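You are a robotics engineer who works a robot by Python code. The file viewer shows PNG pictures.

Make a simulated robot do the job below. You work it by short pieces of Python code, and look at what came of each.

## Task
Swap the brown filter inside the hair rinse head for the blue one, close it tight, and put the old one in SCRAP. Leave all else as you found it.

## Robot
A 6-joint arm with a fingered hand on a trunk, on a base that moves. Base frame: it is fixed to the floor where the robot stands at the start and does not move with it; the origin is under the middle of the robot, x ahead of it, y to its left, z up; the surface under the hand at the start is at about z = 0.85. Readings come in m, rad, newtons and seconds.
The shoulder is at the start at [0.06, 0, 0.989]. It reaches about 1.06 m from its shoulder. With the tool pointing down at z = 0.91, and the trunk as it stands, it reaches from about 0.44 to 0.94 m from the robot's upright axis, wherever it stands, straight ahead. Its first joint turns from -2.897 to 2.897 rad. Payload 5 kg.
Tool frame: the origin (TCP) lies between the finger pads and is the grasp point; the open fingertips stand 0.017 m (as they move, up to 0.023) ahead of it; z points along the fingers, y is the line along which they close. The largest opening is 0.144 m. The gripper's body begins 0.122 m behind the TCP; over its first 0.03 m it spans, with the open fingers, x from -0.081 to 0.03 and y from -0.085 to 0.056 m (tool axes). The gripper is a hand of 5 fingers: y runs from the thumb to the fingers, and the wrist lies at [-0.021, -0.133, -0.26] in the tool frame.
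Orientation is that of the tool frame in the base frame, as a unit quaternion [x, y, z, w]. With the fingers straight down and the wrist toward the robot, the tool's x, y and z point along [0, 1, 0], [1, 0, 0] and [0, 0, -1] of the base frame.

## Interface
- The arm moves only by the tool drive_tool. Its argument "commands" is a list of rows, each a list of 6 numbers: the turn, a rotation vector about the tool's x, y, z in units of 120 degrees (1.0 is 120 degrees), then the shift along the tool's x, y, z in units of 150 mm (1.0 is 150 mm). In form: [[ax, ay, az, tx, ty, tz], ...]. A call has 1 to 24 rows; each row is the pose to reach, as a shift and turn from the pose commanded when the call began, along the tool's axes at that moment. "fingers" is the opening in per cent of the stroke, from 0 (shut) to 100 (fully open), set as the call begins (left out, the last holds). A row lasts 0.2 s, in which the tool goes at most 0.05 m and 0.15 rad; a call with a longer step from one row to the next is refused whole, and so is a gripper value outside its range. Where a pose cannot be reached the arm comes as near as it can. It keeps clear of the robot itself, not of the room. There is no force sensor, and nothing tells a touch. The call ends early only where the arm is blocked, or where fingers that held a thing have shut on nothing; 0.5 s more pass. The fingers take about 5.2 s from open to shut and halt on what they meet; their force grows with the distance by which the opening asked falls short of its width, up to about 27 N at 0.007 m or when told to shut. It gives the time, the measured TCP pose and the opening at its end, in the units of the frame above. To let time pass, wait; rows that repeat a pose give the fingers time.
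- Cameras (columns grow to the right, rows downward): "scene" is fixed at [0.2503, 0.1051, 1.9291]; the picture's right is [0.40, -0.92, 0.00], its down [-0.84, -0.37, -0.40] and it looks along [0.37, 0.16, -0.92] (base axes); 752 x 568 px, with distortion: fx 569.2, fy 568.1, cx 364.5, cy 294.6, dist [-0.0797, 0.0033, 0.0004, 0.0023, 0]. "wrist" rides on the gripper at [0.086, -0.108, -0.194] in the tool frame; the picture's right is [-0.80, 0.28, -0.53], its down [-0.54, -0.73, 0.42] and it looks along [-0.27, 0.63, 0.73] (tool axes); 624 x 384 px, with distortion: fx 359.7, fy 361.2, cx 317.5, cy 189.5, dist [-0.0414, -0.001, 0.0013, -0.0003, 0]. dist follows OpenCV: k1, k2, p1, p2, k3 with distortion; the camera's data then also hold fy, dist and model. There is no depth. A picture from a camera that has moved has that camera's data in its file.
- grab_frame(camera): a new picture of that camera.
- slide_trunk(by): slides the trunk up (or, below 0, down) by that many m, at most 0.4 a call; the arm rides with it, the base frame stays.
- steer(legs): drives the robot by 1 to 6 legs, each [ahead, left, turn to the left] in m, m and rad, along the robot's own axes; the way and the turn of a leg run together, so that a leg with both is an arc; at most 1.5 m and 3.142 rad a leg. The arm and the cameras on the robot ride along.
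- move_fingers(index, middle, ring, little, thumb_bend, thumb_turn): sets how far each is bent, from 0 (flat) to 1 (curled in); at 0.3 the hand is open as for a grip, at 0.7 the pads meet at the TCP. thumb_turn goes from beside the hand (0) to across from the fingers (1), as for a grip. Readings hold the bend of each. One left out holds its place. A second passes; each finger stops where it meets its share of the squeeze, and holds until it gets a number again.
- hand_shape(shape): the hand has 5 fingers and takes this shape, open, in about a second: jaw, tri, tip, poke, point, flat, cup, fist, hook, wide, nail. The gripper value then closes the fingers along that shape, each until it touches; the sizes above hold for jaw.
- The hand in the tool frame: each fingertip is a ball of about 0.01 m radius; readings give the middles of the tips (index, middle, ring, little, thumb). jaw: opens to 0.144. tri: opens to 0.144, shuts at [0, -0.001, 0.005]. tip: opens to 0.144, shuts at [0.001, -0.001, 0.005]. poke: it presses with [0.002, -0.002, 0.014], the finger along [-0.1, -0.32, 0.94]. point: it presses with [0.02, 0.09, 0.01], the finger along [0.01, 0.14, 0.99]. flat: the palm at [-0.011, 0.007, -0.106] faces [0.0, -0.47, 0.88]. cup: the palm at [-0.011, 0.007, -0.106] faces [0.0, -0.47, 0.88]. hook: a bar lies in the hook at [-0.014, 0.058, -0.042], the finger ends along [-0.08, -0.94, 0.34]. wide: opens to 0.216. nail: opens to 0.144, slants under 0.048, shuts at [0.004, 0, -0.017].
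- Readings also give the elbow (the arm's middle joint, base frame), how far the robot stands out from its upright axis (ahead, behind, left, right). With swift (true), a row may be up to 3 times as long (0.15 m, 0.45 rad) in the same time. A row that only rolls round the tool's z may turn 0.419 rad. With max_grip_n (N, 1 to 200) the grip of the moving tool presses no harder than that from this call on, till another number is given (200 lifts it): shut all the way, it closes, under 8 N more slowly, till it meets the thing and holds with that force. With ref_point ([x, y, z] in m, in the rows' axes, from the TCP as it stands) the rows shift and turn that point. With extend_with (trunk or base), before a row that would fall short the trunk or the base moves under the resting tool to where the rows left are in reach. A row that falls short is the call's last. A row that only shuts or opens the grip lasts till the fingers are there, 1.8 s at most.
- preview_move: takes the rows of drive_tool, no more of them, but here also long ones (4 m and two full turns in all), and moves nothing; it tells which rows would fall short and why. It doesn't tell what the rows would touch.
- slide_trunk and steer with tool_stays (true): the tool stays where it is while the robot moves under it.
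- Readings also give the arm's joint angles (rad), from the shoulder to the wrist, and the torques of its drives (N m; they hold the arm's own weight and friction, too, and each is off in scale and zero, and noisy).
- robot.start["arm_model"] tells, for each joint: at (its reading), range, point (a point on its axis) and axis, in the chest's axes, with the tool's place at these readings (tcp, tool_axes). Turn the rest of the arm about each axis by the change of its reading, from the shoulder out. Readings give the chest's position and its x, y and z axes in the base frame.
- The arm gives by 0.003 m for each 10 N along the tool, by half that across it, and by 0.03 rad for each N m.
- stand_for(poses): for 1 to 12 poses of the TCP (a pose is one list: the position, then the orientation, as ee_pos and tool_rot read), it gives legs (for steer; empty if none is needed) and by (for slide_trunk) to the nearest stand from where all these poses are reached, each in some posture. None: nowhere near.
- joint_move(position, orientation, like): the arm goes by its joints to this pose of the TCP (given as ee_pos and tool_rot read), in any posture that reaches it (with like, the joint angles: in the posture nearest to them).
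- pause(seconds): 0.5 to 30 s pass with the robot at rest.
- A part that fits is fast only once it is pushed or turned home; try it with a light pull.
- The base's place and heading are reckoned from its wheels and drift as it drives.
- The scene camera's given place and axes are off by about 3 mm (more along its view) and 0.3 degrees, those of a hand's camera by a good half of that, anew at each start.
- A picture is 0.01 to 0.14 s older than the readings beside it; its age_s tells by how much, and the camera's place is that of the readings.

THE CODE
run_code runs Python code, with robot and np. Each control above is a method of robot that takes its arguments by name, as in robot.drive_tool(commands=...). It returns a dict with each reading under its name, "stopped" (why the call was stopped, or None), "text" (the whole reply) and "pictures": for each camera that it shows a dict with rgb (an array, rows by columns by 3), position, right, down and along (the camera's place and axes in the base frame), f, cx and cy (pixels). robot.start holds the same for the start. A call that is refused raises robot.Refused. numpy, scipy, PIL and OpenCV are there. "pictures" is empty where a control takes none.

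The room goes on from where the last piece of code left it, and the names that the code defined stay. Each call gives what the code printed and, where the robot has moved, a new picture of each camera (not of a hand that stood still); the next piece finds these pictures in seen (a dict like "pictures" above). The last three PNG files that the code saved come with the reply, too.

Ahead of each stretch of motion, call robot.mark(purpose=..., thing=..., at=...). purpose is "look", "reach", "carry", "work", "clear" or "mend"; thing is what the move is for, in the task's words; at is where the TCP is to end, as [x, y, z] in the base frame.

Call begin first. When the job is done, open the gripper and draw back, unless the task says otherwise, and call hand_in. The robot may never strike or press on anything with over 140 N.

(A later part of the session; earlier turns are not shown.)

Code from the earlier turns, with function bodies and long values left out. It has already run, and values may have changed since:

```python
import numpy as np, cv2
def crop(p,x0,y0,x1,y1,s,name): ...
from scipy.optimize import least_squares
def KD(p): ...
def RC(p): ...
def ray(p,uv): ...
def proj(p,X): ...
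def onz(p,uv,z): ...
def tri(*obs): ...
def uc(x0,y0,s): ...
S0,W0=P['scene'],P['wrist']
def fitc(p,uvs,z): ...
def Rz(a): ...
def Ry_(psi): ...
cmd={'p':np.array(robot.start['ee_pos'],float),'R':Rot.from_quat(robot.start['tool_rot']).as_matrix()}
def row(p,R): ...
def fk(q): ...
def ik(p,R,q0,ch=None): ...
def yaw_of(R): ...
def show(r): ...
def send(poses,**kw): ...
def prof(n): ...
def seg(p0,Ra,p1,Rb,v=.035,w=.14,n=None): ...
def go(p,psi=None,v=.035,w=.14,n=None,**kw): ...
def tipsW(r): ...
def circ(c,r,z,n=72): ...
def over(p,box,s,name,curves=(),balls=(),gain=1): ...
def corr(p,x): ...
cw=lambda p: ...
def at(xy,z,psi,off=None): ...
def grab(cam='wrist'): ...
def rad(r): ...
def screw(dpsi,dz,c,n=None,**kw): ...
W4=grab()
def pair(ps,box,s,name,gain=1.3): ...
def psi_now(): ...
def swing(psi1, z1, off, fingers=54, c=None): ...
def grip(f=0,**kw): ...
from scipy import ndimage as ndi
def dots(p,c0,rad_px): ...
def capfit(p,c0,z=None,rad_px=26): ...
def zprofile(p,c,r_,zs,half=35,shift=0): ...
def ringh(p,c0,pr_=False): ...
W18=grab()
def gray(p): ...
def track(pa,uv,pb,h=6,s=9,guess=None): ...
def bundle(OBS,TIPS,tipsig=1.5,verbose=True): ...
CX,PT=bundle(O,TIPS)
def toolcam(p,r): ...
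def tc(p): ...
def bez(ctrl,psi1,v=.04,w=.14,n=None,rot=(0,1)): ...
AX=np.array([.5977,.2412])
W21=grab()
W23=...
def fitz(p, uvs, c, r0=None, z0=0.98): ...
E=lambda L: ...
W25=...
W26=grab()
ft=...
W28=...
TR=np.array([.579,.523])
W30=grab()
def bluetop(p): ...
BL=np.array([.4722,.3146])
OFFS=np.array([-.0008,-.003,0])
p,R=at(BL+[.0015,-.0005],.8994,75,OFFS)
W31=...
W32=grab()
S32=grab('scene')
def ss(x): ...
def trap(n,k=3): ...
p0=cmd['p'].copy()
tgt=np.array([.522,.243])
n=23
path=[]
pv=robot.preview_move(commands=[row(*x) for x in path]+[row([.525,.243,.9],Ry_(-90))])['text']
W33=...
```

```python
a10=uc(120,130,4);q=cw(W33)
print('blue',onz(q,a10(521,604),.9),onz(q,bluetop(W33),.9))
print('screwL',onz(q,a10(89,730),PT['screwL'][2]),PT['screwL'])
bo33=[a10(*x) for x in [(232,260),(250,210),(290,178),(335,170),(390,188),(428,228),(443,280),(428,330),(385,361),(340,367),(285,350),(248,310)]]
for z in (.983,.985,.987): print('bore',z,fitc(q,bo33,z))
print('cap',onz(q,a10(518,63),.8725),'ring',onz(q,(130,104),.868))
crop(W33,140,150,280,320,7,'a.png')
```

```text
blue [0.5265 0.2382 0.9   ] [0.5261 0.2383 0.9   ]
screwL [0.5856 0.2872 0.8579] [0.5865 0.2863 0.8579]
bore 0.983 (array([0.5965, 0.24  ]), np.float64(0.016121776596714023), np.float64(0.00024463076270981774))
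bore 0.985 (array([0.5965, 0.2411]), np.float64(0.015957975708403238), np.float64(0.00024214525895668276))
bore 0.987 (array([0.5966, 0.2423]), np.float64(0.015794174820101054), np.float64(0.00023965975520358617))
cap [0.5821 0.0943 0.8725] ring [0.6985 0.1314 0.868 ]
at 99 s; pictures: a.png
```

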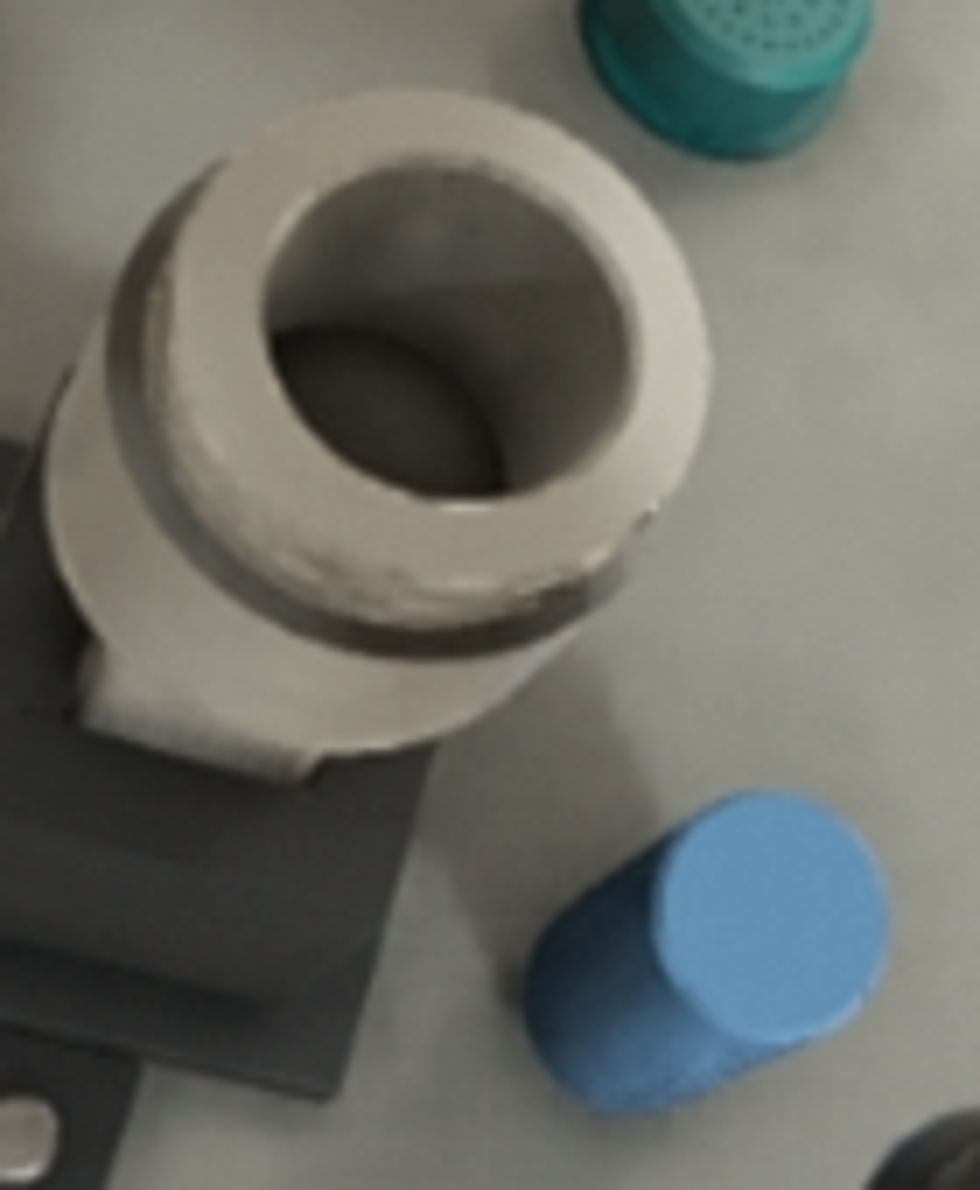

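```python
BL=np.array([.5268,.2378])
p,R=at(BL+[.0007,-.0006],.8988,-90,np.array([-.0003,0,0]))
robot.mark(purpose='reach',thing='blue filter',at=list(map(float,p)))
r=send(bez([[p[0],p[1],.96],[p[0],p[1],.94],p],-90,n=7),fingers=36);W34=grab()
print(onz(tc(W34),bluetop(W34),-.0005))
over(tc(W34),(200,180,370,345),6,'a.png',curves=[circ((0,0),.015,-.0005),circ((0,0),.015,.0495)],balls=np.array(r['fingertips']),gain=1.1)
```

```text
# 36 t 100.6 stop None pos [0.5284, 0.2384, 0.9005] err mm [0.6 1.2 1.7] yaw -89.89 rerr [0.23 0.11 0.11] gap 0.0537
   bend [0.56, 0.56, 0.95, 0.96, 0.55, 1.0] tips [[0.0128, 0.0365, 0.0055], [-0.0119, 0.0359, 0.0058], [-0.0352, -0.0101, -0.0783], [-0.0513, -0.0121, -0.0879], [-0.0001, -0.0367, 0.0036]] 
   q [-0.693, 0.449, 0.0, 1.536, -1.115, 1.95, 1.721] tq [0.41, -27.5, -0.52, -14.77, -1.87, 0.31, 0.19]
[-0.0072 -0.0024 -0.0005]
at 101 s; pictures: scene, wrist, a.png
```

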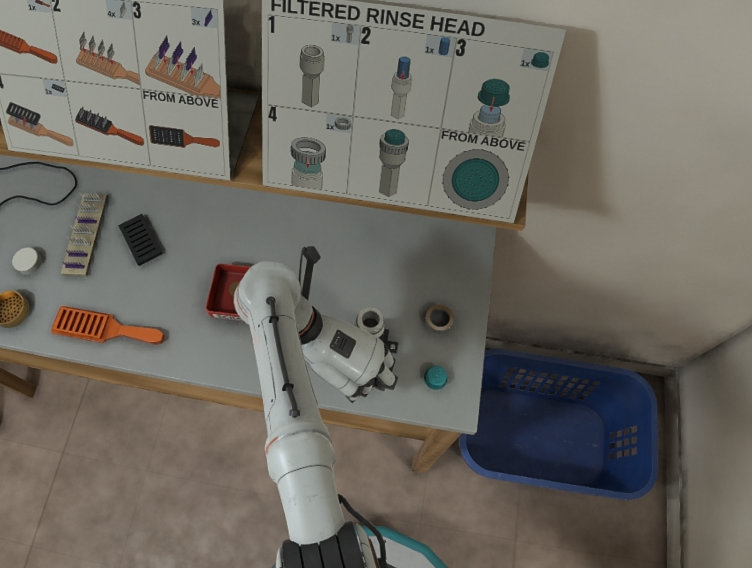

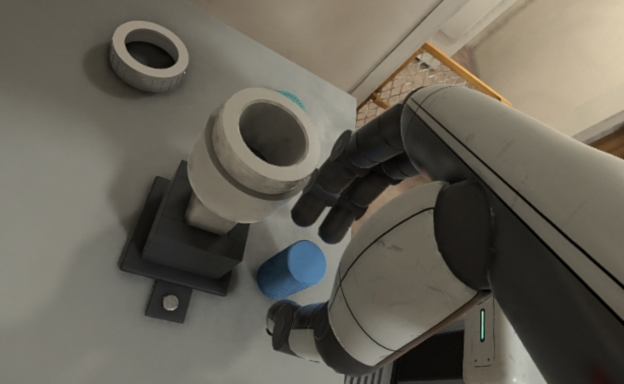

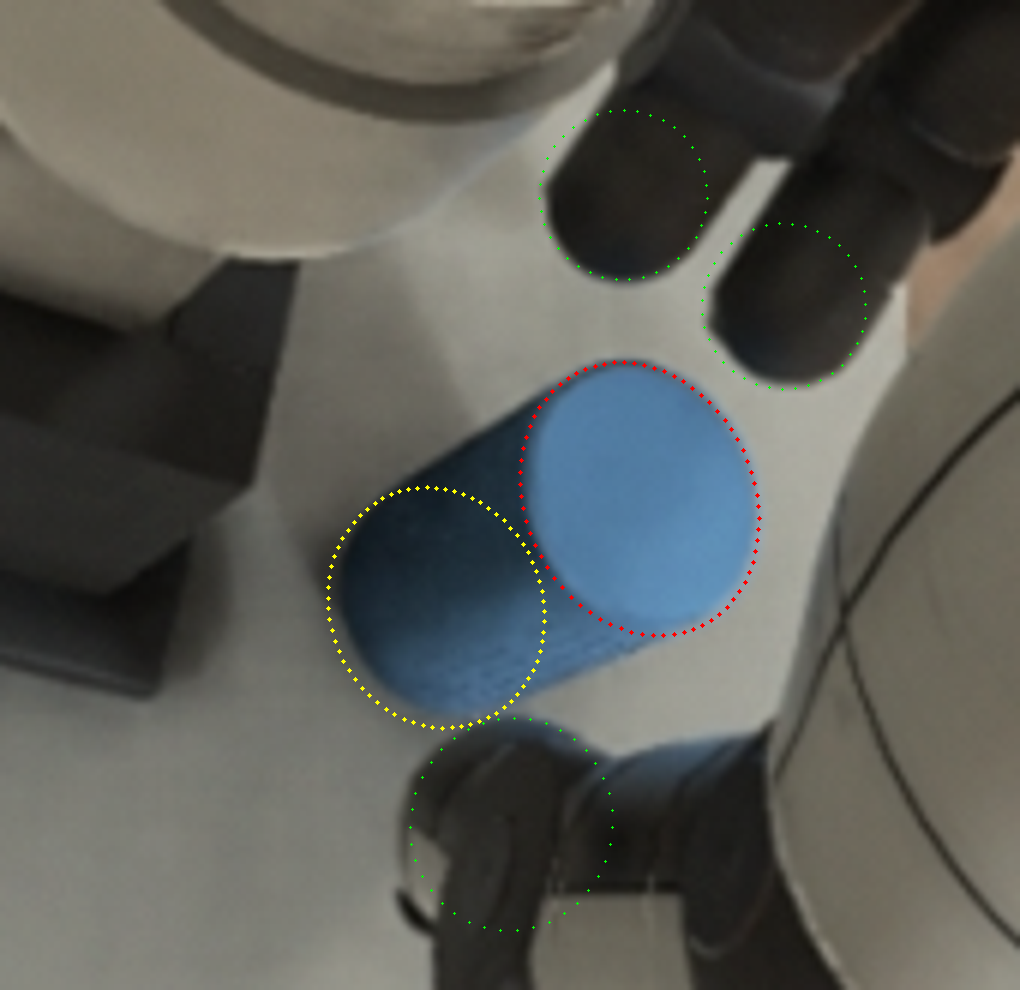

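```python
p=cmd['p']+np.array([-.0004,-.0003,-.0018])
r=send([(p,cmd['R'].copy())]*6,fingers=0,max_grip_n=9);W35=grab()
pair([W34,W35],(220,180,370,345),6,'b.png',gain=1.2)
```

```text
# 37 t 102.3 stop None pos [0.5289, 0.2396, 0.8987] err mm [1.5 2.7 1.7] yaw -89.89 rerr [0.23 0.11 0.11] gap 0.0241
   bend [0.64, 0.64, 0.95, 0.96, 0.63, 1.0] tips [[0.0127, 0.0205, 0.0058], [-0.0119, 0.0205, 0.0065], [-0.0352, -0.0101, -0.0783], [-0.0513, -0.0121, -0.0879], [-0.0003, -0.025, 0.0032]] 
   q [-0.693, 0.447, 0.0, 1.541, -1.112, 1.943, 1.726] tq [0.34, -26.68, -0.42, -14.43, -1.68, 0.21, 0.22]
at 102 s; pictures: scene, wrist, b.png
```

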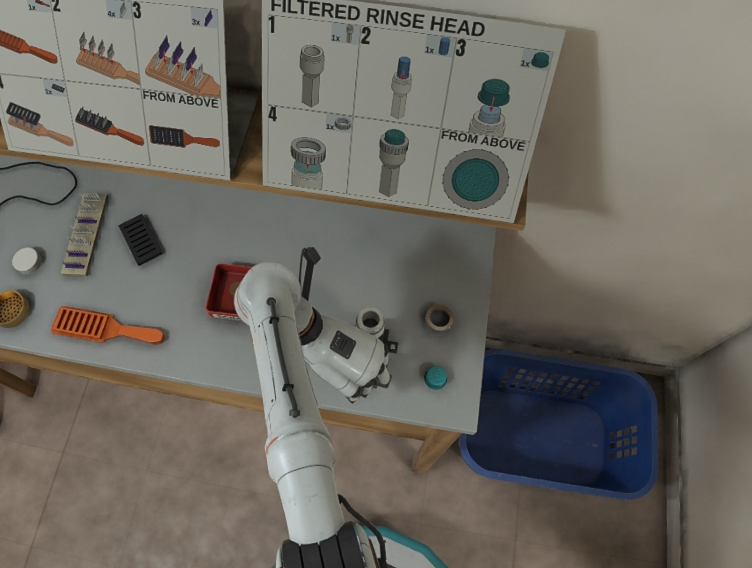

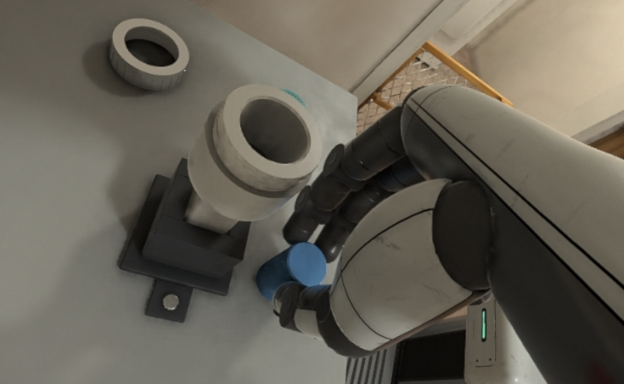

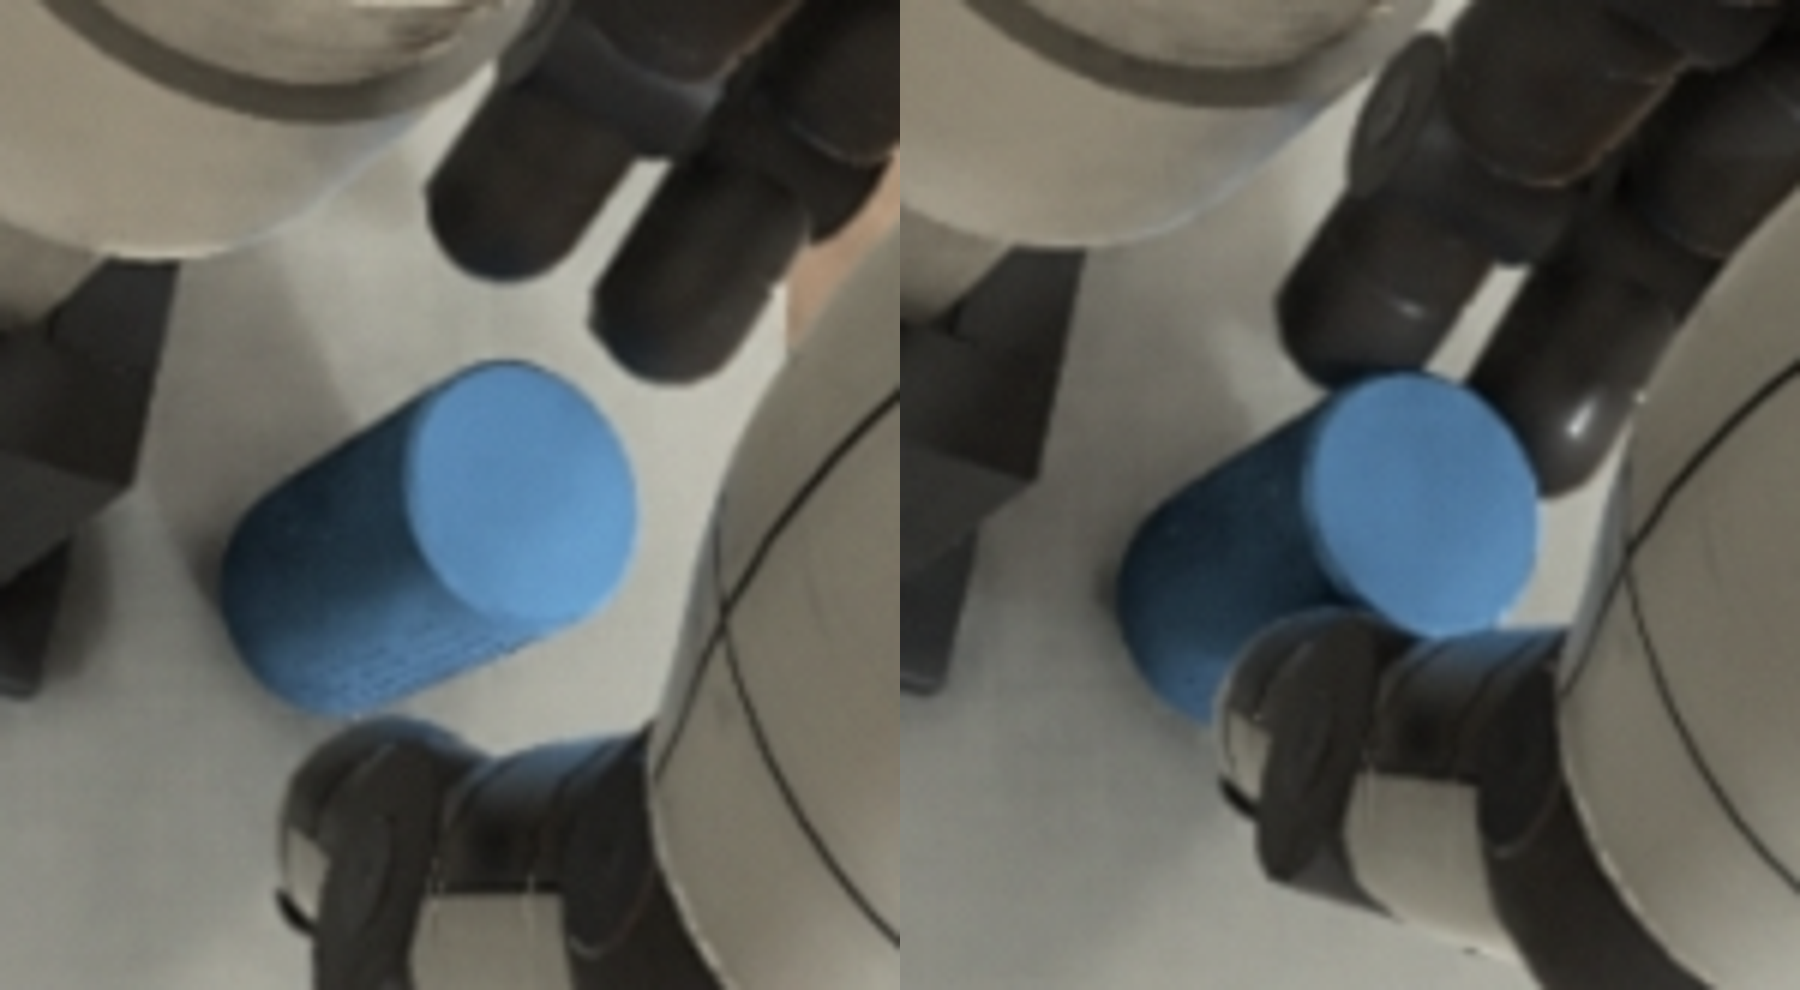

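```python
PB0=cmd['p'].copy()
p,R=at(AX+[.0005,-.0008],1.0395,-90,np.array([0,-.0012,0]))
robot.mark(purpose='carry',thing='blue filter',at=[float(p[0]),float(p[1]),1.0])
x0,y0=cmd['p'][:2]
path=bez([[x0-.004,y0,1.05],[x0,y0,1.09],[p[0],p[1],1.075],p],-90,n=13)
for p_,R_ in path: print(p_)
pv=robot.preview_move(commands=[row(*x) for x in path])['text'];print(pv)
if pv.startswith('every'):
    r=send(path);W36=grab()
    over(W36,(215,225,340,340),9,'a.png',gain=1.2)
```

```text
[0.5273 0.2369 0.9026]
[0.527  0.2369 0.9139]
[0.5267 0.2369 0.9303]
[0.5265 0.2369 0.9511]
[0.5268 0.2369 0.9751]
[0.5282 0.237  1.0012]
[0.5321 0.2371 1.0277]
[0.5412 0.2374 1.0521]
[0.5594 0.238  1.0669]
[0.5797 0.2386 1.065 ]
[0.5926 0.239  1.0551]
[0.5975 0.2392 1.0451]
[0.5982 0.2392 1.0395]
every row is in reach
fingertips at the last pose, as now bent (base frame): [[0.611, 0.219, 1.034], [0.586, 0.219, 1.034], [0.563, 0.249, 1.119], [0.547, 0.251, 1.129], [0.598, 0.265, 1.037]]
# 38 t 105.4 stop None pos [0.5978, 0.24, 1.0402] err mm [-0.4  0.8  0.7] yaw -89.89 rerr [0.23 0.11 0.11] gap 0.022
   bend [0.65, 0.65, 1.0, 1.0, 0.63, 1.0] tips [[0.0124, 0.019, 0.005], [-0.0116, 0.0201, 0.0053], [-0.0358, -0.0066, -0.0924], [-0.0523, -0.0075, -0.0997], [0.0002, -0.024, 0.0041]] 
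   q [-0.623, 0.572, 0.0, 1.004, -1.518, 2.487, 1.119] tq [0.93, -30.48, -0.66, -14.54, -2.0, -1.01, 0.21]
at 105 s; pictures: scene, wrist, a.png
```

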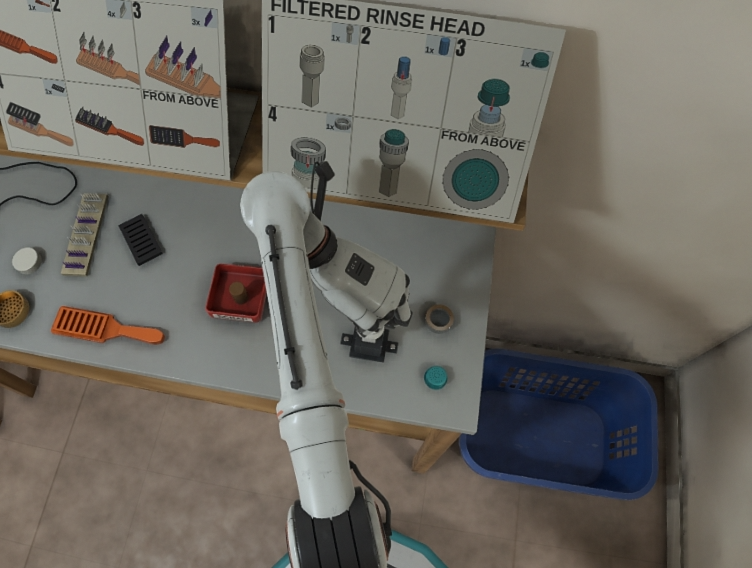

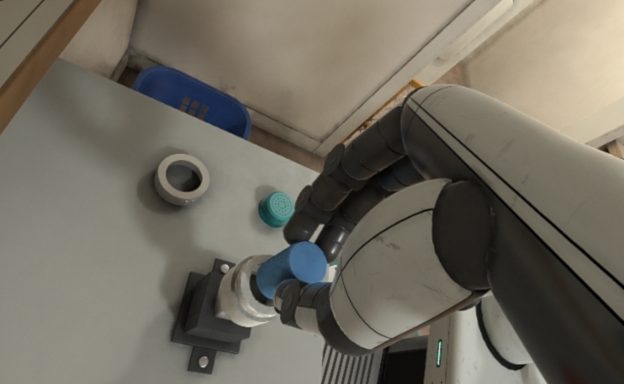

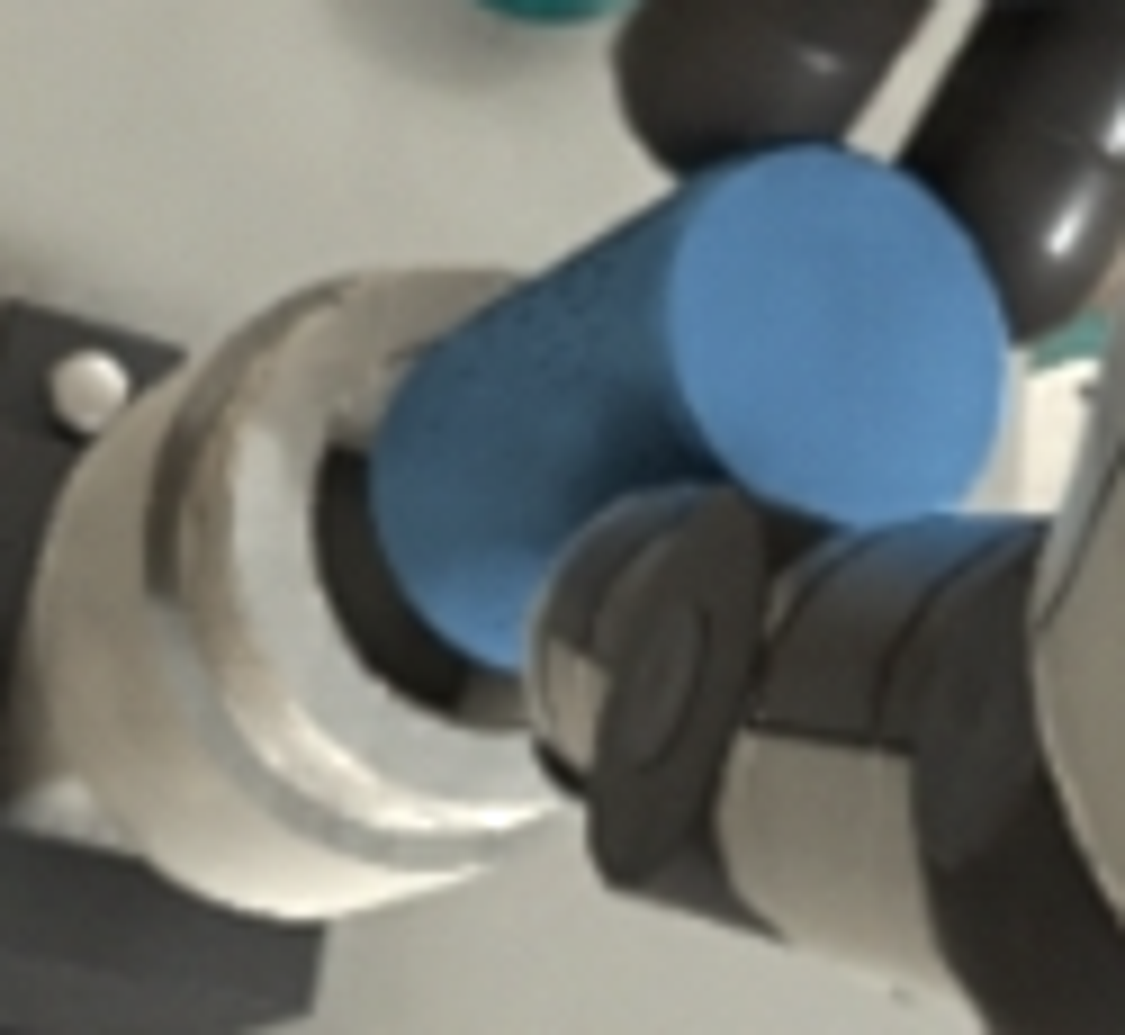

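```python
a11=uc(215,225,9);t=tc(W36)
def fitr(p,uvs,z,r_):
    X=np.array([onz(p,uv,z)[:2] for uv in uvs]);s=least_squares(lambda c:np.linalg.norm(X-c,axis=1)-r_,fitc(p,uvs,z)[0],x_scale=1e-3);return s.x,round(np.std(s.fun)*1e3,2)
fb=[a11(*x) for x in [(400,385),(375,440),(372,510),(393,580),(435,635),(485,665),(520,670)]]
bo=[a11(*x) for x in [(325,450),(312,520),(322,595),(360,665),(410,705),(470,728),(520,728)]]
tp=[a11(*x) for x in [(663,300),(685,210),(740,160),(810,143),(900,172),(975,255),(1007,360),(995,450),(955,508),(750,490),(690,410)]]
ztip=.0480;zr=ztip+(1.0395-PB0[2])-.135
print('zr',zr)
print('top',fitc(t,tp,-.001),'\nbottom',fitr(t,fb,ztip,.0148),fitc(t,fb,ztip),'\nbore',fitr(t,bo,zr,.0165),fitc(t,bo,zr))
over(t,(215,225,340,340),9,'a.png',curves=[circ(fitr(t,fb,ztip,.0148)[0],.0148,ztip),circ(fitr(t,fb,ztip,.0148)[0],.0148,zr),circ(fitr(t,bo,zr,.0165)[0],.0165,zr),circ(fitr(t,bo,zr,.0165)[0],.0232,zr)],gain=1.2)
```

```text
zr 0.05550000000000005
top (array([-0.0005,  0.0004]), np.float64(0.014480138132010432), np.float64(0.00017412396725082117)) 
bottom (array([-0.0001,  0.0004]), np.float64(0.17)) (array([ 0.0003, -0.0001]), np.float64(0.01424809637565834), np.float64(0.00010954262778554032)) 
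bore (array([-0.0004, -0.0009]), np.float64(0.15)) (array([-0.0001, -0.0015]), np.float64(0.015937624133080645), np.float64(6.657792058321381e-05))
at 105 s; pictures: a.png
```

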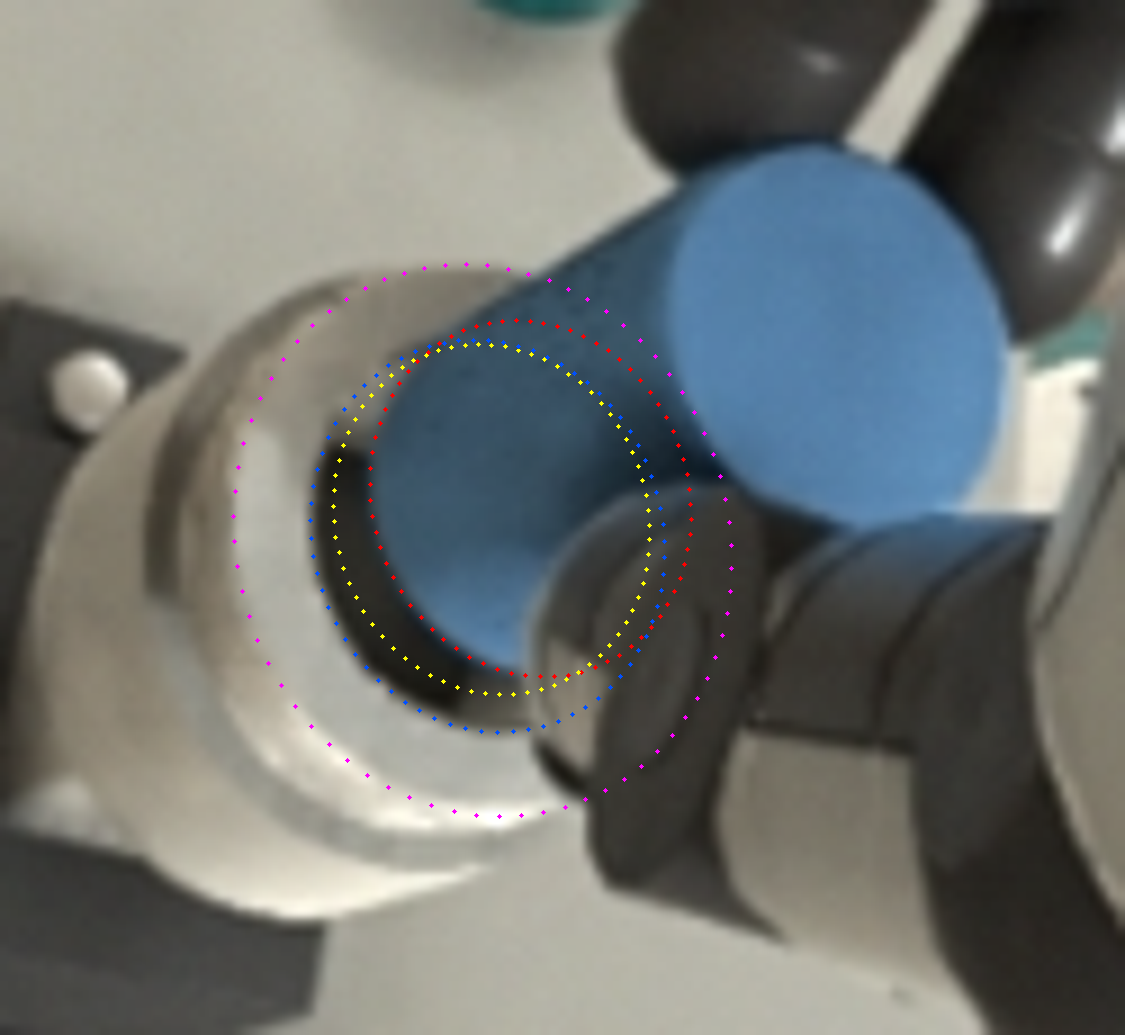

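```python
p0=cmd['p'].copy();d=cmd['R']@np.array([-.0003,-.0012,0]);R=cmd['R'].copy()
r=send([(p0+d+[0,0,-z],R) for z in (.001,.003,.006,.009,.012,.015)]);W37=grab()
pair([W36,W37],(215,225,340,340),7,'b.png',gain=1.2)
```

```text
# 39 t 107.0 stop None pos [0.5952, 0.2412, 1.0262] err mm [-2.7  0.8  1.7] yaw -89.89 rerr [0.23 0.11 0.11] gap 0.022
   bend [0.65, 0.65, 1.0, 1.0, 0.63, 1.0] tips [[0.0124, 0.019, 0.005], [-0.0116, 0.0201, 0.0053], [-0.0358, -0.0066, -0.0924], [-0.0523, -0.0075, -0.0997], [0.0002, -0.024, 0.0041]] 
   q [-0.627, 0.564, 0.0, 1.051, -1.463, 2.423, 1.192] tq [0.68, -29.76, -0.44, -15.18, -2.18, -0.57, 0.17]
at 107 s; pictures: scene, wrist, b.png
```

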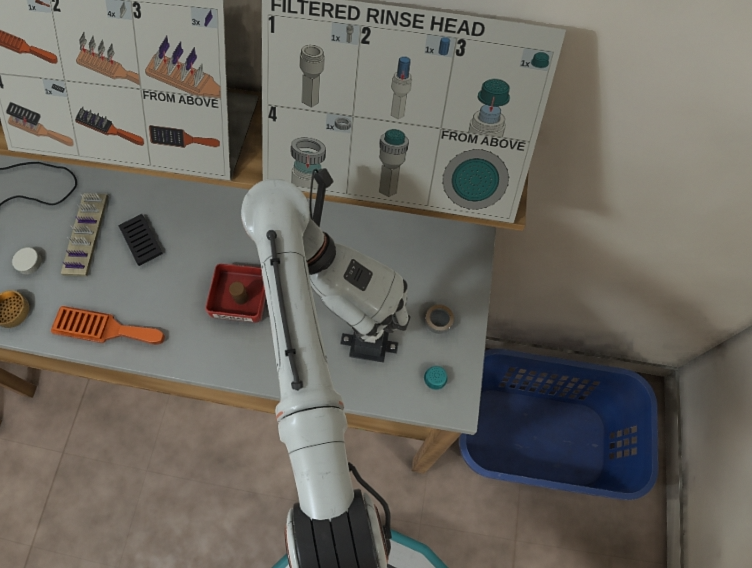

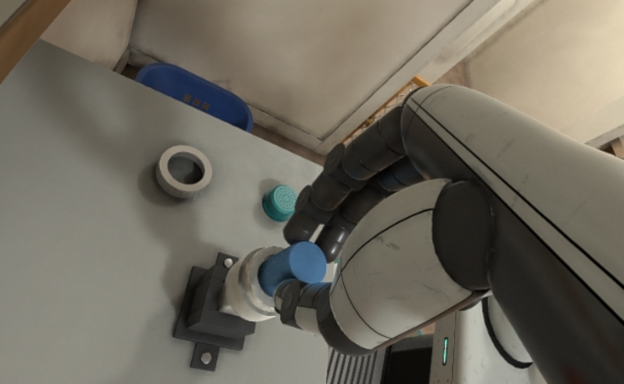

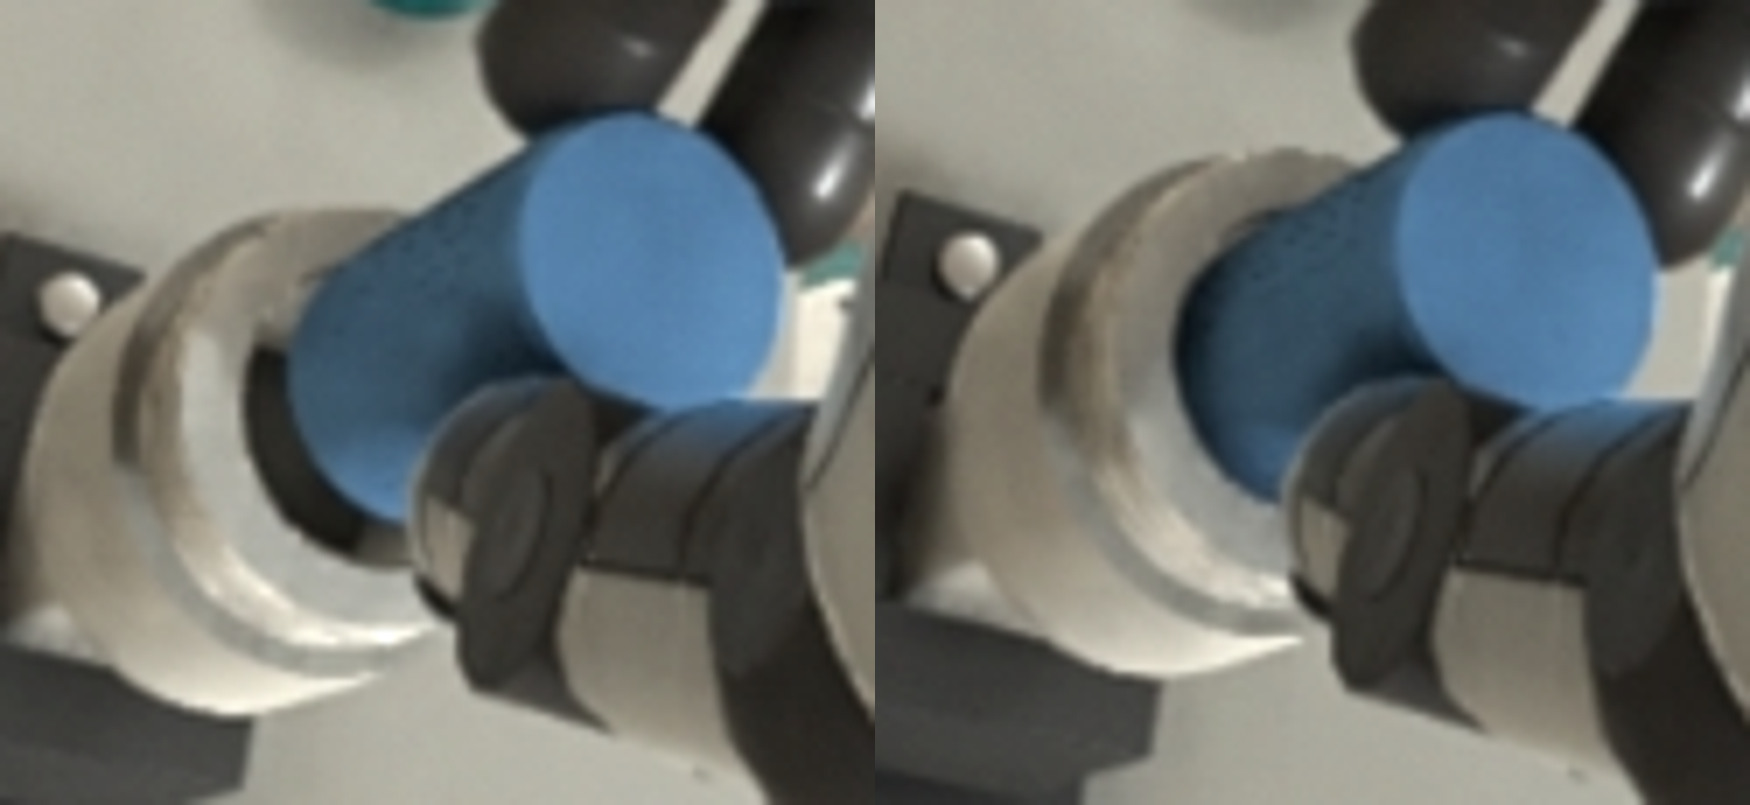

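```python
p=cmd['p'].copy();p[2]=.9985;p[0]+=.0004
r=go(p,n=6);W38=grab()
robot.mark(purpose='clear',thing='blue filter',at=list(map(float,p)))
r=grip(44);W39=grab()
pair([W38,W39],(225,215,350,335),7,'b.png',gain=1.2)
```

```text
# 40 t 108.5 stop None pos [0.5979, 0.2421, 1.0016] err mm [-0.4  1.7  3.1] yaw -89.89 rerr [ 0.11 -0.11  0.11] gap 0.022
   bend [0.65, 0.65, 1.0, 1.0, 0.63, 1.0] tips [[0.0128, 0.0188, 0.0053], [-0.0116, 0.0201, 0.0053], [-0.0349, -0.0055, -0.0927], [-0.0523, -0.0075, -0.0997], [-0.0004, -0.0227, 0.0036]] 
   q [-0.627, 0.567, 0.0, 1.107, -1.389, 2.328, 1.292] tq [0.0, -27.75, -0.46, -13.49, -1.4, -0.49, 0.09]
# 41 t 110.2 stop None pos [0.5976, 0.2407, 0.9995] err mm [-0.7  0.3  1. ] yaw -89.89 rerr [0.34 0.11 0.11] gap 0.064
   bend [0.52, 0.52, 0.95, 0.98, 0.51, 1.0] tips [[0.0126, 0.0412, 0.0058], [-0.0127, 0.0424, 0.0049], [-0.035, -0.01, -0.0789], [-0.0519, -0.0115, -0.0901], [-0.0001, -0.0426, 0.004]] 
   q [-0.627, 0.567, 0.0, 1.11, -1.384, 2.323, 1.293] tq [0.85, -30.6, -0.51, -15.26, -2.12, -0.54, 0.12]
at 110 s; pictures: scene, wrist, b.png
```

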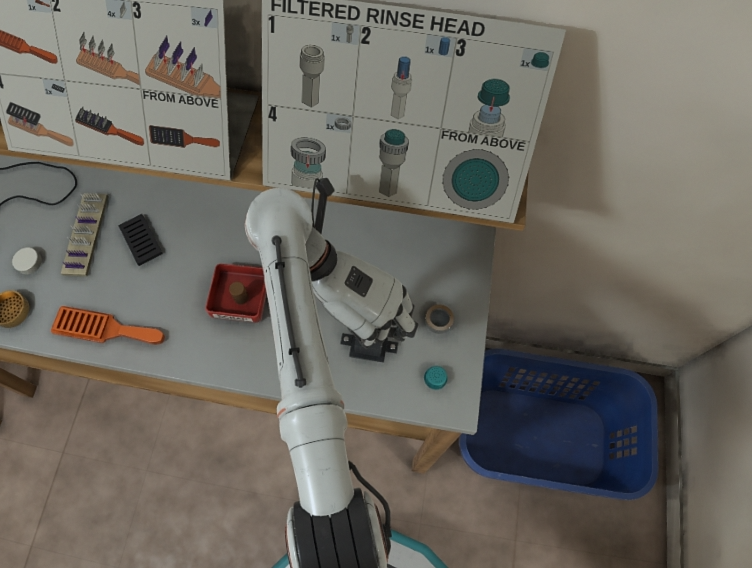

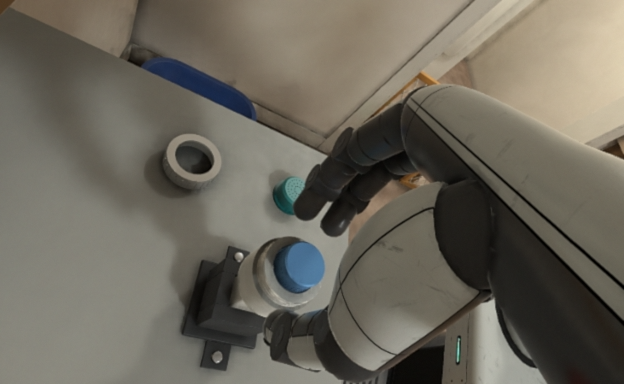

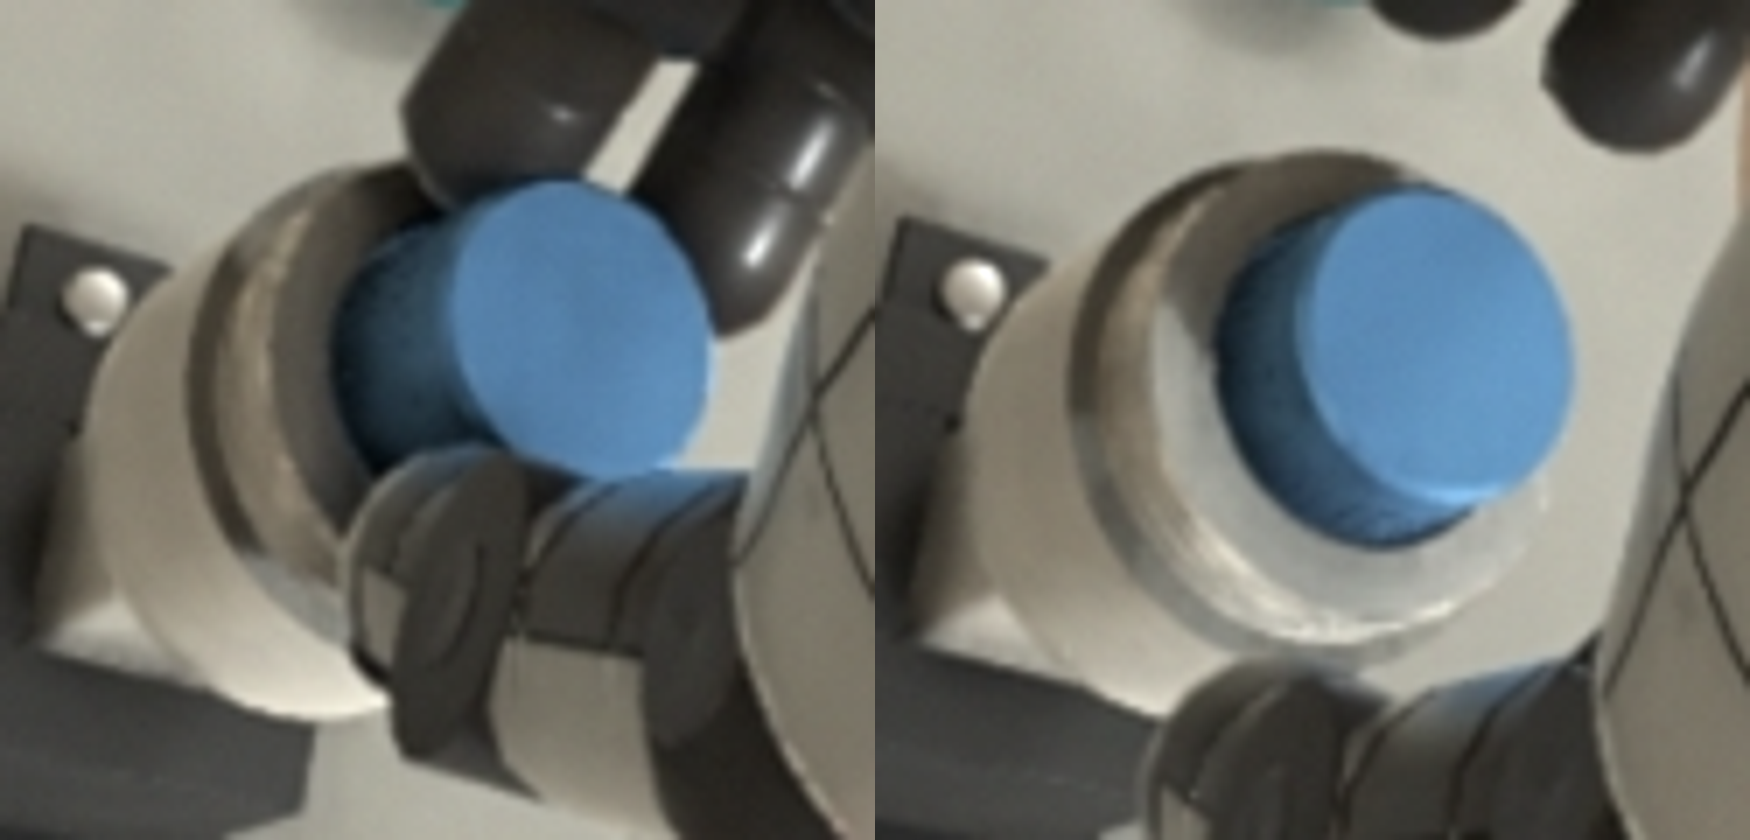

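```python
a12=uc(225,215,7);E2=lambda L:[a12(u-875,v) for u,v in L]
ft39=E2([(1298,320),(1312,245),(1355,198),(1415,184),(1485,208),(1545,272),(1575,365),(1560,445),(1515,492),(1450,505),(1375,475),(1320,405)])
bo39=E2([(1320,216),(1270,238),(1230,285),(1215,355),(1230,435),(1275,500),(1330,538),(1385,549),(1440,535),(1475,508)])
print('blue ',fitc(tc(W39),ft39,-.001),fitc(tc(W39),bo39,.0145))
print('brown',fitc(tc(W26),ft,.001),fitc(tc(W26),bo,.0165))
c25=capfit(W25,uc(220,180,6)(546,500),z=.8725);print(c25[0],c25[1],onz(tc(W25),c25[4],-.005))
CAPP=np.array([.5832,.0945])
p,R=at(CAPP+[.0008,-.0004],.8665,10,np.array([-.0003,-.0008,0]))
robot.mark(purpose='reach',thing='teal spray cap of the hair rinse head',at=list(map(float,p)))
x0,y0=cmd['p'][:2]
path=bez([[x0,y0,1.07],[x0,y0,1.09],[p[0],p[1],1.09],[p[0],p[1],1.04],p],10,rot=(0.02,.8),n=20)
for p_,R_ in path: print(p_,round(yaw_of(R_)))
pv=robot.preview_move(commands=[row(*x) for x in path])['text'];print(pv)
if pv.startswith('every'):
    r=send(path,fingers=44);W40=grab()
    over(tc(W40),(220,180,370,345),6,'a.png',curves=[circ((-.0003,-.0008),.0135,-.005)],balls=np.array(r['fingertips']),gain=1.1)
```

```text
blue  (array([ 0.0009, -0.0015]), np.float64(0.014919468339991386), np.float64(0.0002291094562256934)) (array([ 0.0003, -0.0003]), np.float64(0.016433751830468517), np.float64(6.30101859897707e-05))
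brown (array([-0.003 , -0.0044]), np.float64(0.014625077970144784), np.float64(0.0002723274395033345)) (array([ 0.0128, -0.0184]), np.float64(0.01345559229706019), np.float64(5.6209466848596324e-05))
[0.5841 0.0942 0.8725] [0.005  0.009  0.0134] [-0.0007 -0.0015 -0.005 ]
[0.5983 0.2404 1.0031] -90
[0.5983 0.2403 1.0114] -88
[0.5982 0.2398 1.0232] -84
[0.598  0.2375 1.0382] -78
[0.5973 0.2297 1.0546] -72
[0.5958 0.2133 1.067 ] -64
[0.5937 0.1909 1.0718] -56
[0.5914 0.1664 1.0689] -47
[0.5892 0.1428 1.0585] -38
[0.5874 0.1233 1.0407] -28
[0.5862 0.1101 1.0178] -19
[0.5855 0.1023 0.9931] -10
[0.5851 0.0981 0.9686] -1
[0.5849 0.096  0.9456] 7
[0.5848 0.0951 0.9247] 10
[0.5848 0.0947 0.9064] 10
[0.5847 0.0946 0.8912] 10
[0.5847 0.0945 0.8794] 10
[0.5847 0.0945 0.8711] 10
[0.5847 0.0945 0.8665] 10
every row is in reach
fingertips at the last pose, as now bent (base frame): [[0.622, 0.115, 0.861], [0.627, 0.091, 0.862], [0.58, 0.059, 0.946], [0.582, 0.042, 0.957], [0.541, 0.088, 0.863]]
Traceback (most recent call last):
  File "code41", line 16, in <module>
    r=send(path,fingers=44);W40=grab()
  File "code5", line 11, in send
    r=robot.drive_tool(commands=rows,**kw)
Refused: row 8 steps farther than a row can; nothing moved
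at 110 s; pictures: scene, wrist
```

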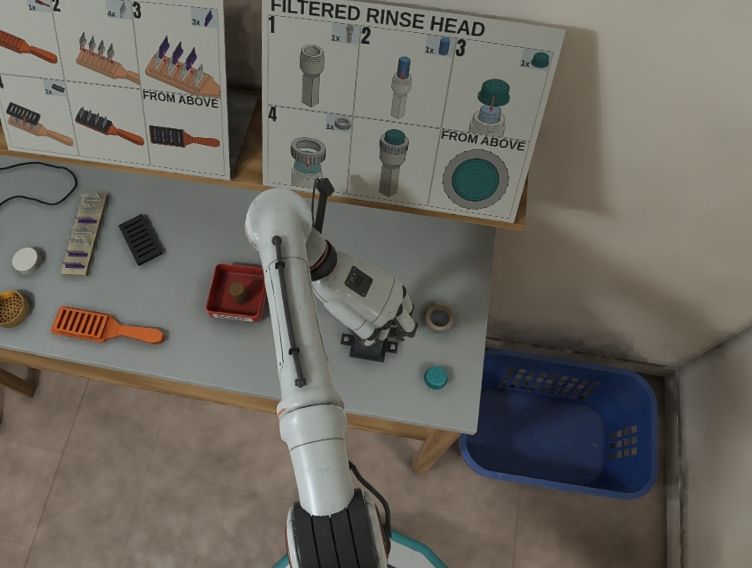

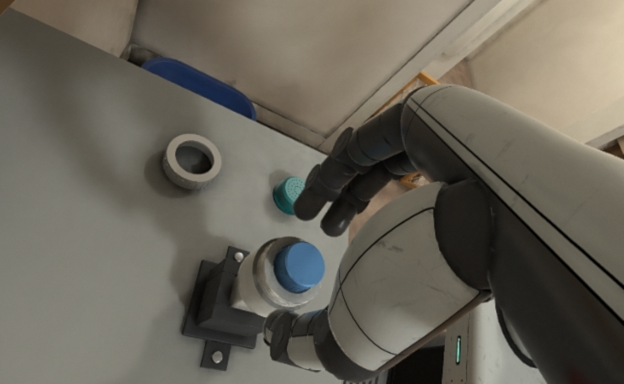

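```python
path=bez([[x0,y0,1.06],[x0,y0,1.075],[p[0],p[1],1.075],[p[0],p[1],1.03],p],10,rot=(0,.9),n=20)
r=send(path,fingers=44);W40=grab()
over(tc(W40),(220,180,370,345),6,'a.png',curves=[circ((-.0003,-.0008),.0135,-.005)],balls=np.array(r['fingertips']),gain=1.1)
```

```text
# 42 t 114.6 stop None pos [0.584, 0.0926, 0.8683] err mm [-0.7 -1.9  1.8] yaw 9.82 rerr [-0.09  0.07 -0.18] gap 0.0639
   bend [0.52, 0.52, 0.95, 0.96, 0.51, 1.0] tips [[0.0126, 0.0412, 0.0058], [-0.0127, 0.0424, 0.0049], [-0.035, -0.01, -0.0789], [-0.0514, -0.0115, -0.0883], [-0.0001, -0.0426, 0.004]] 
   q [-0.126, 0.021, 0.0, 2.189, 0.014, 0.335, -0.215] tq [0.7, -20.4, -0.43, -16.87, -0.06, -2.09, 0.18]
at 115 s; pictures: scene, wrist, a.png
```

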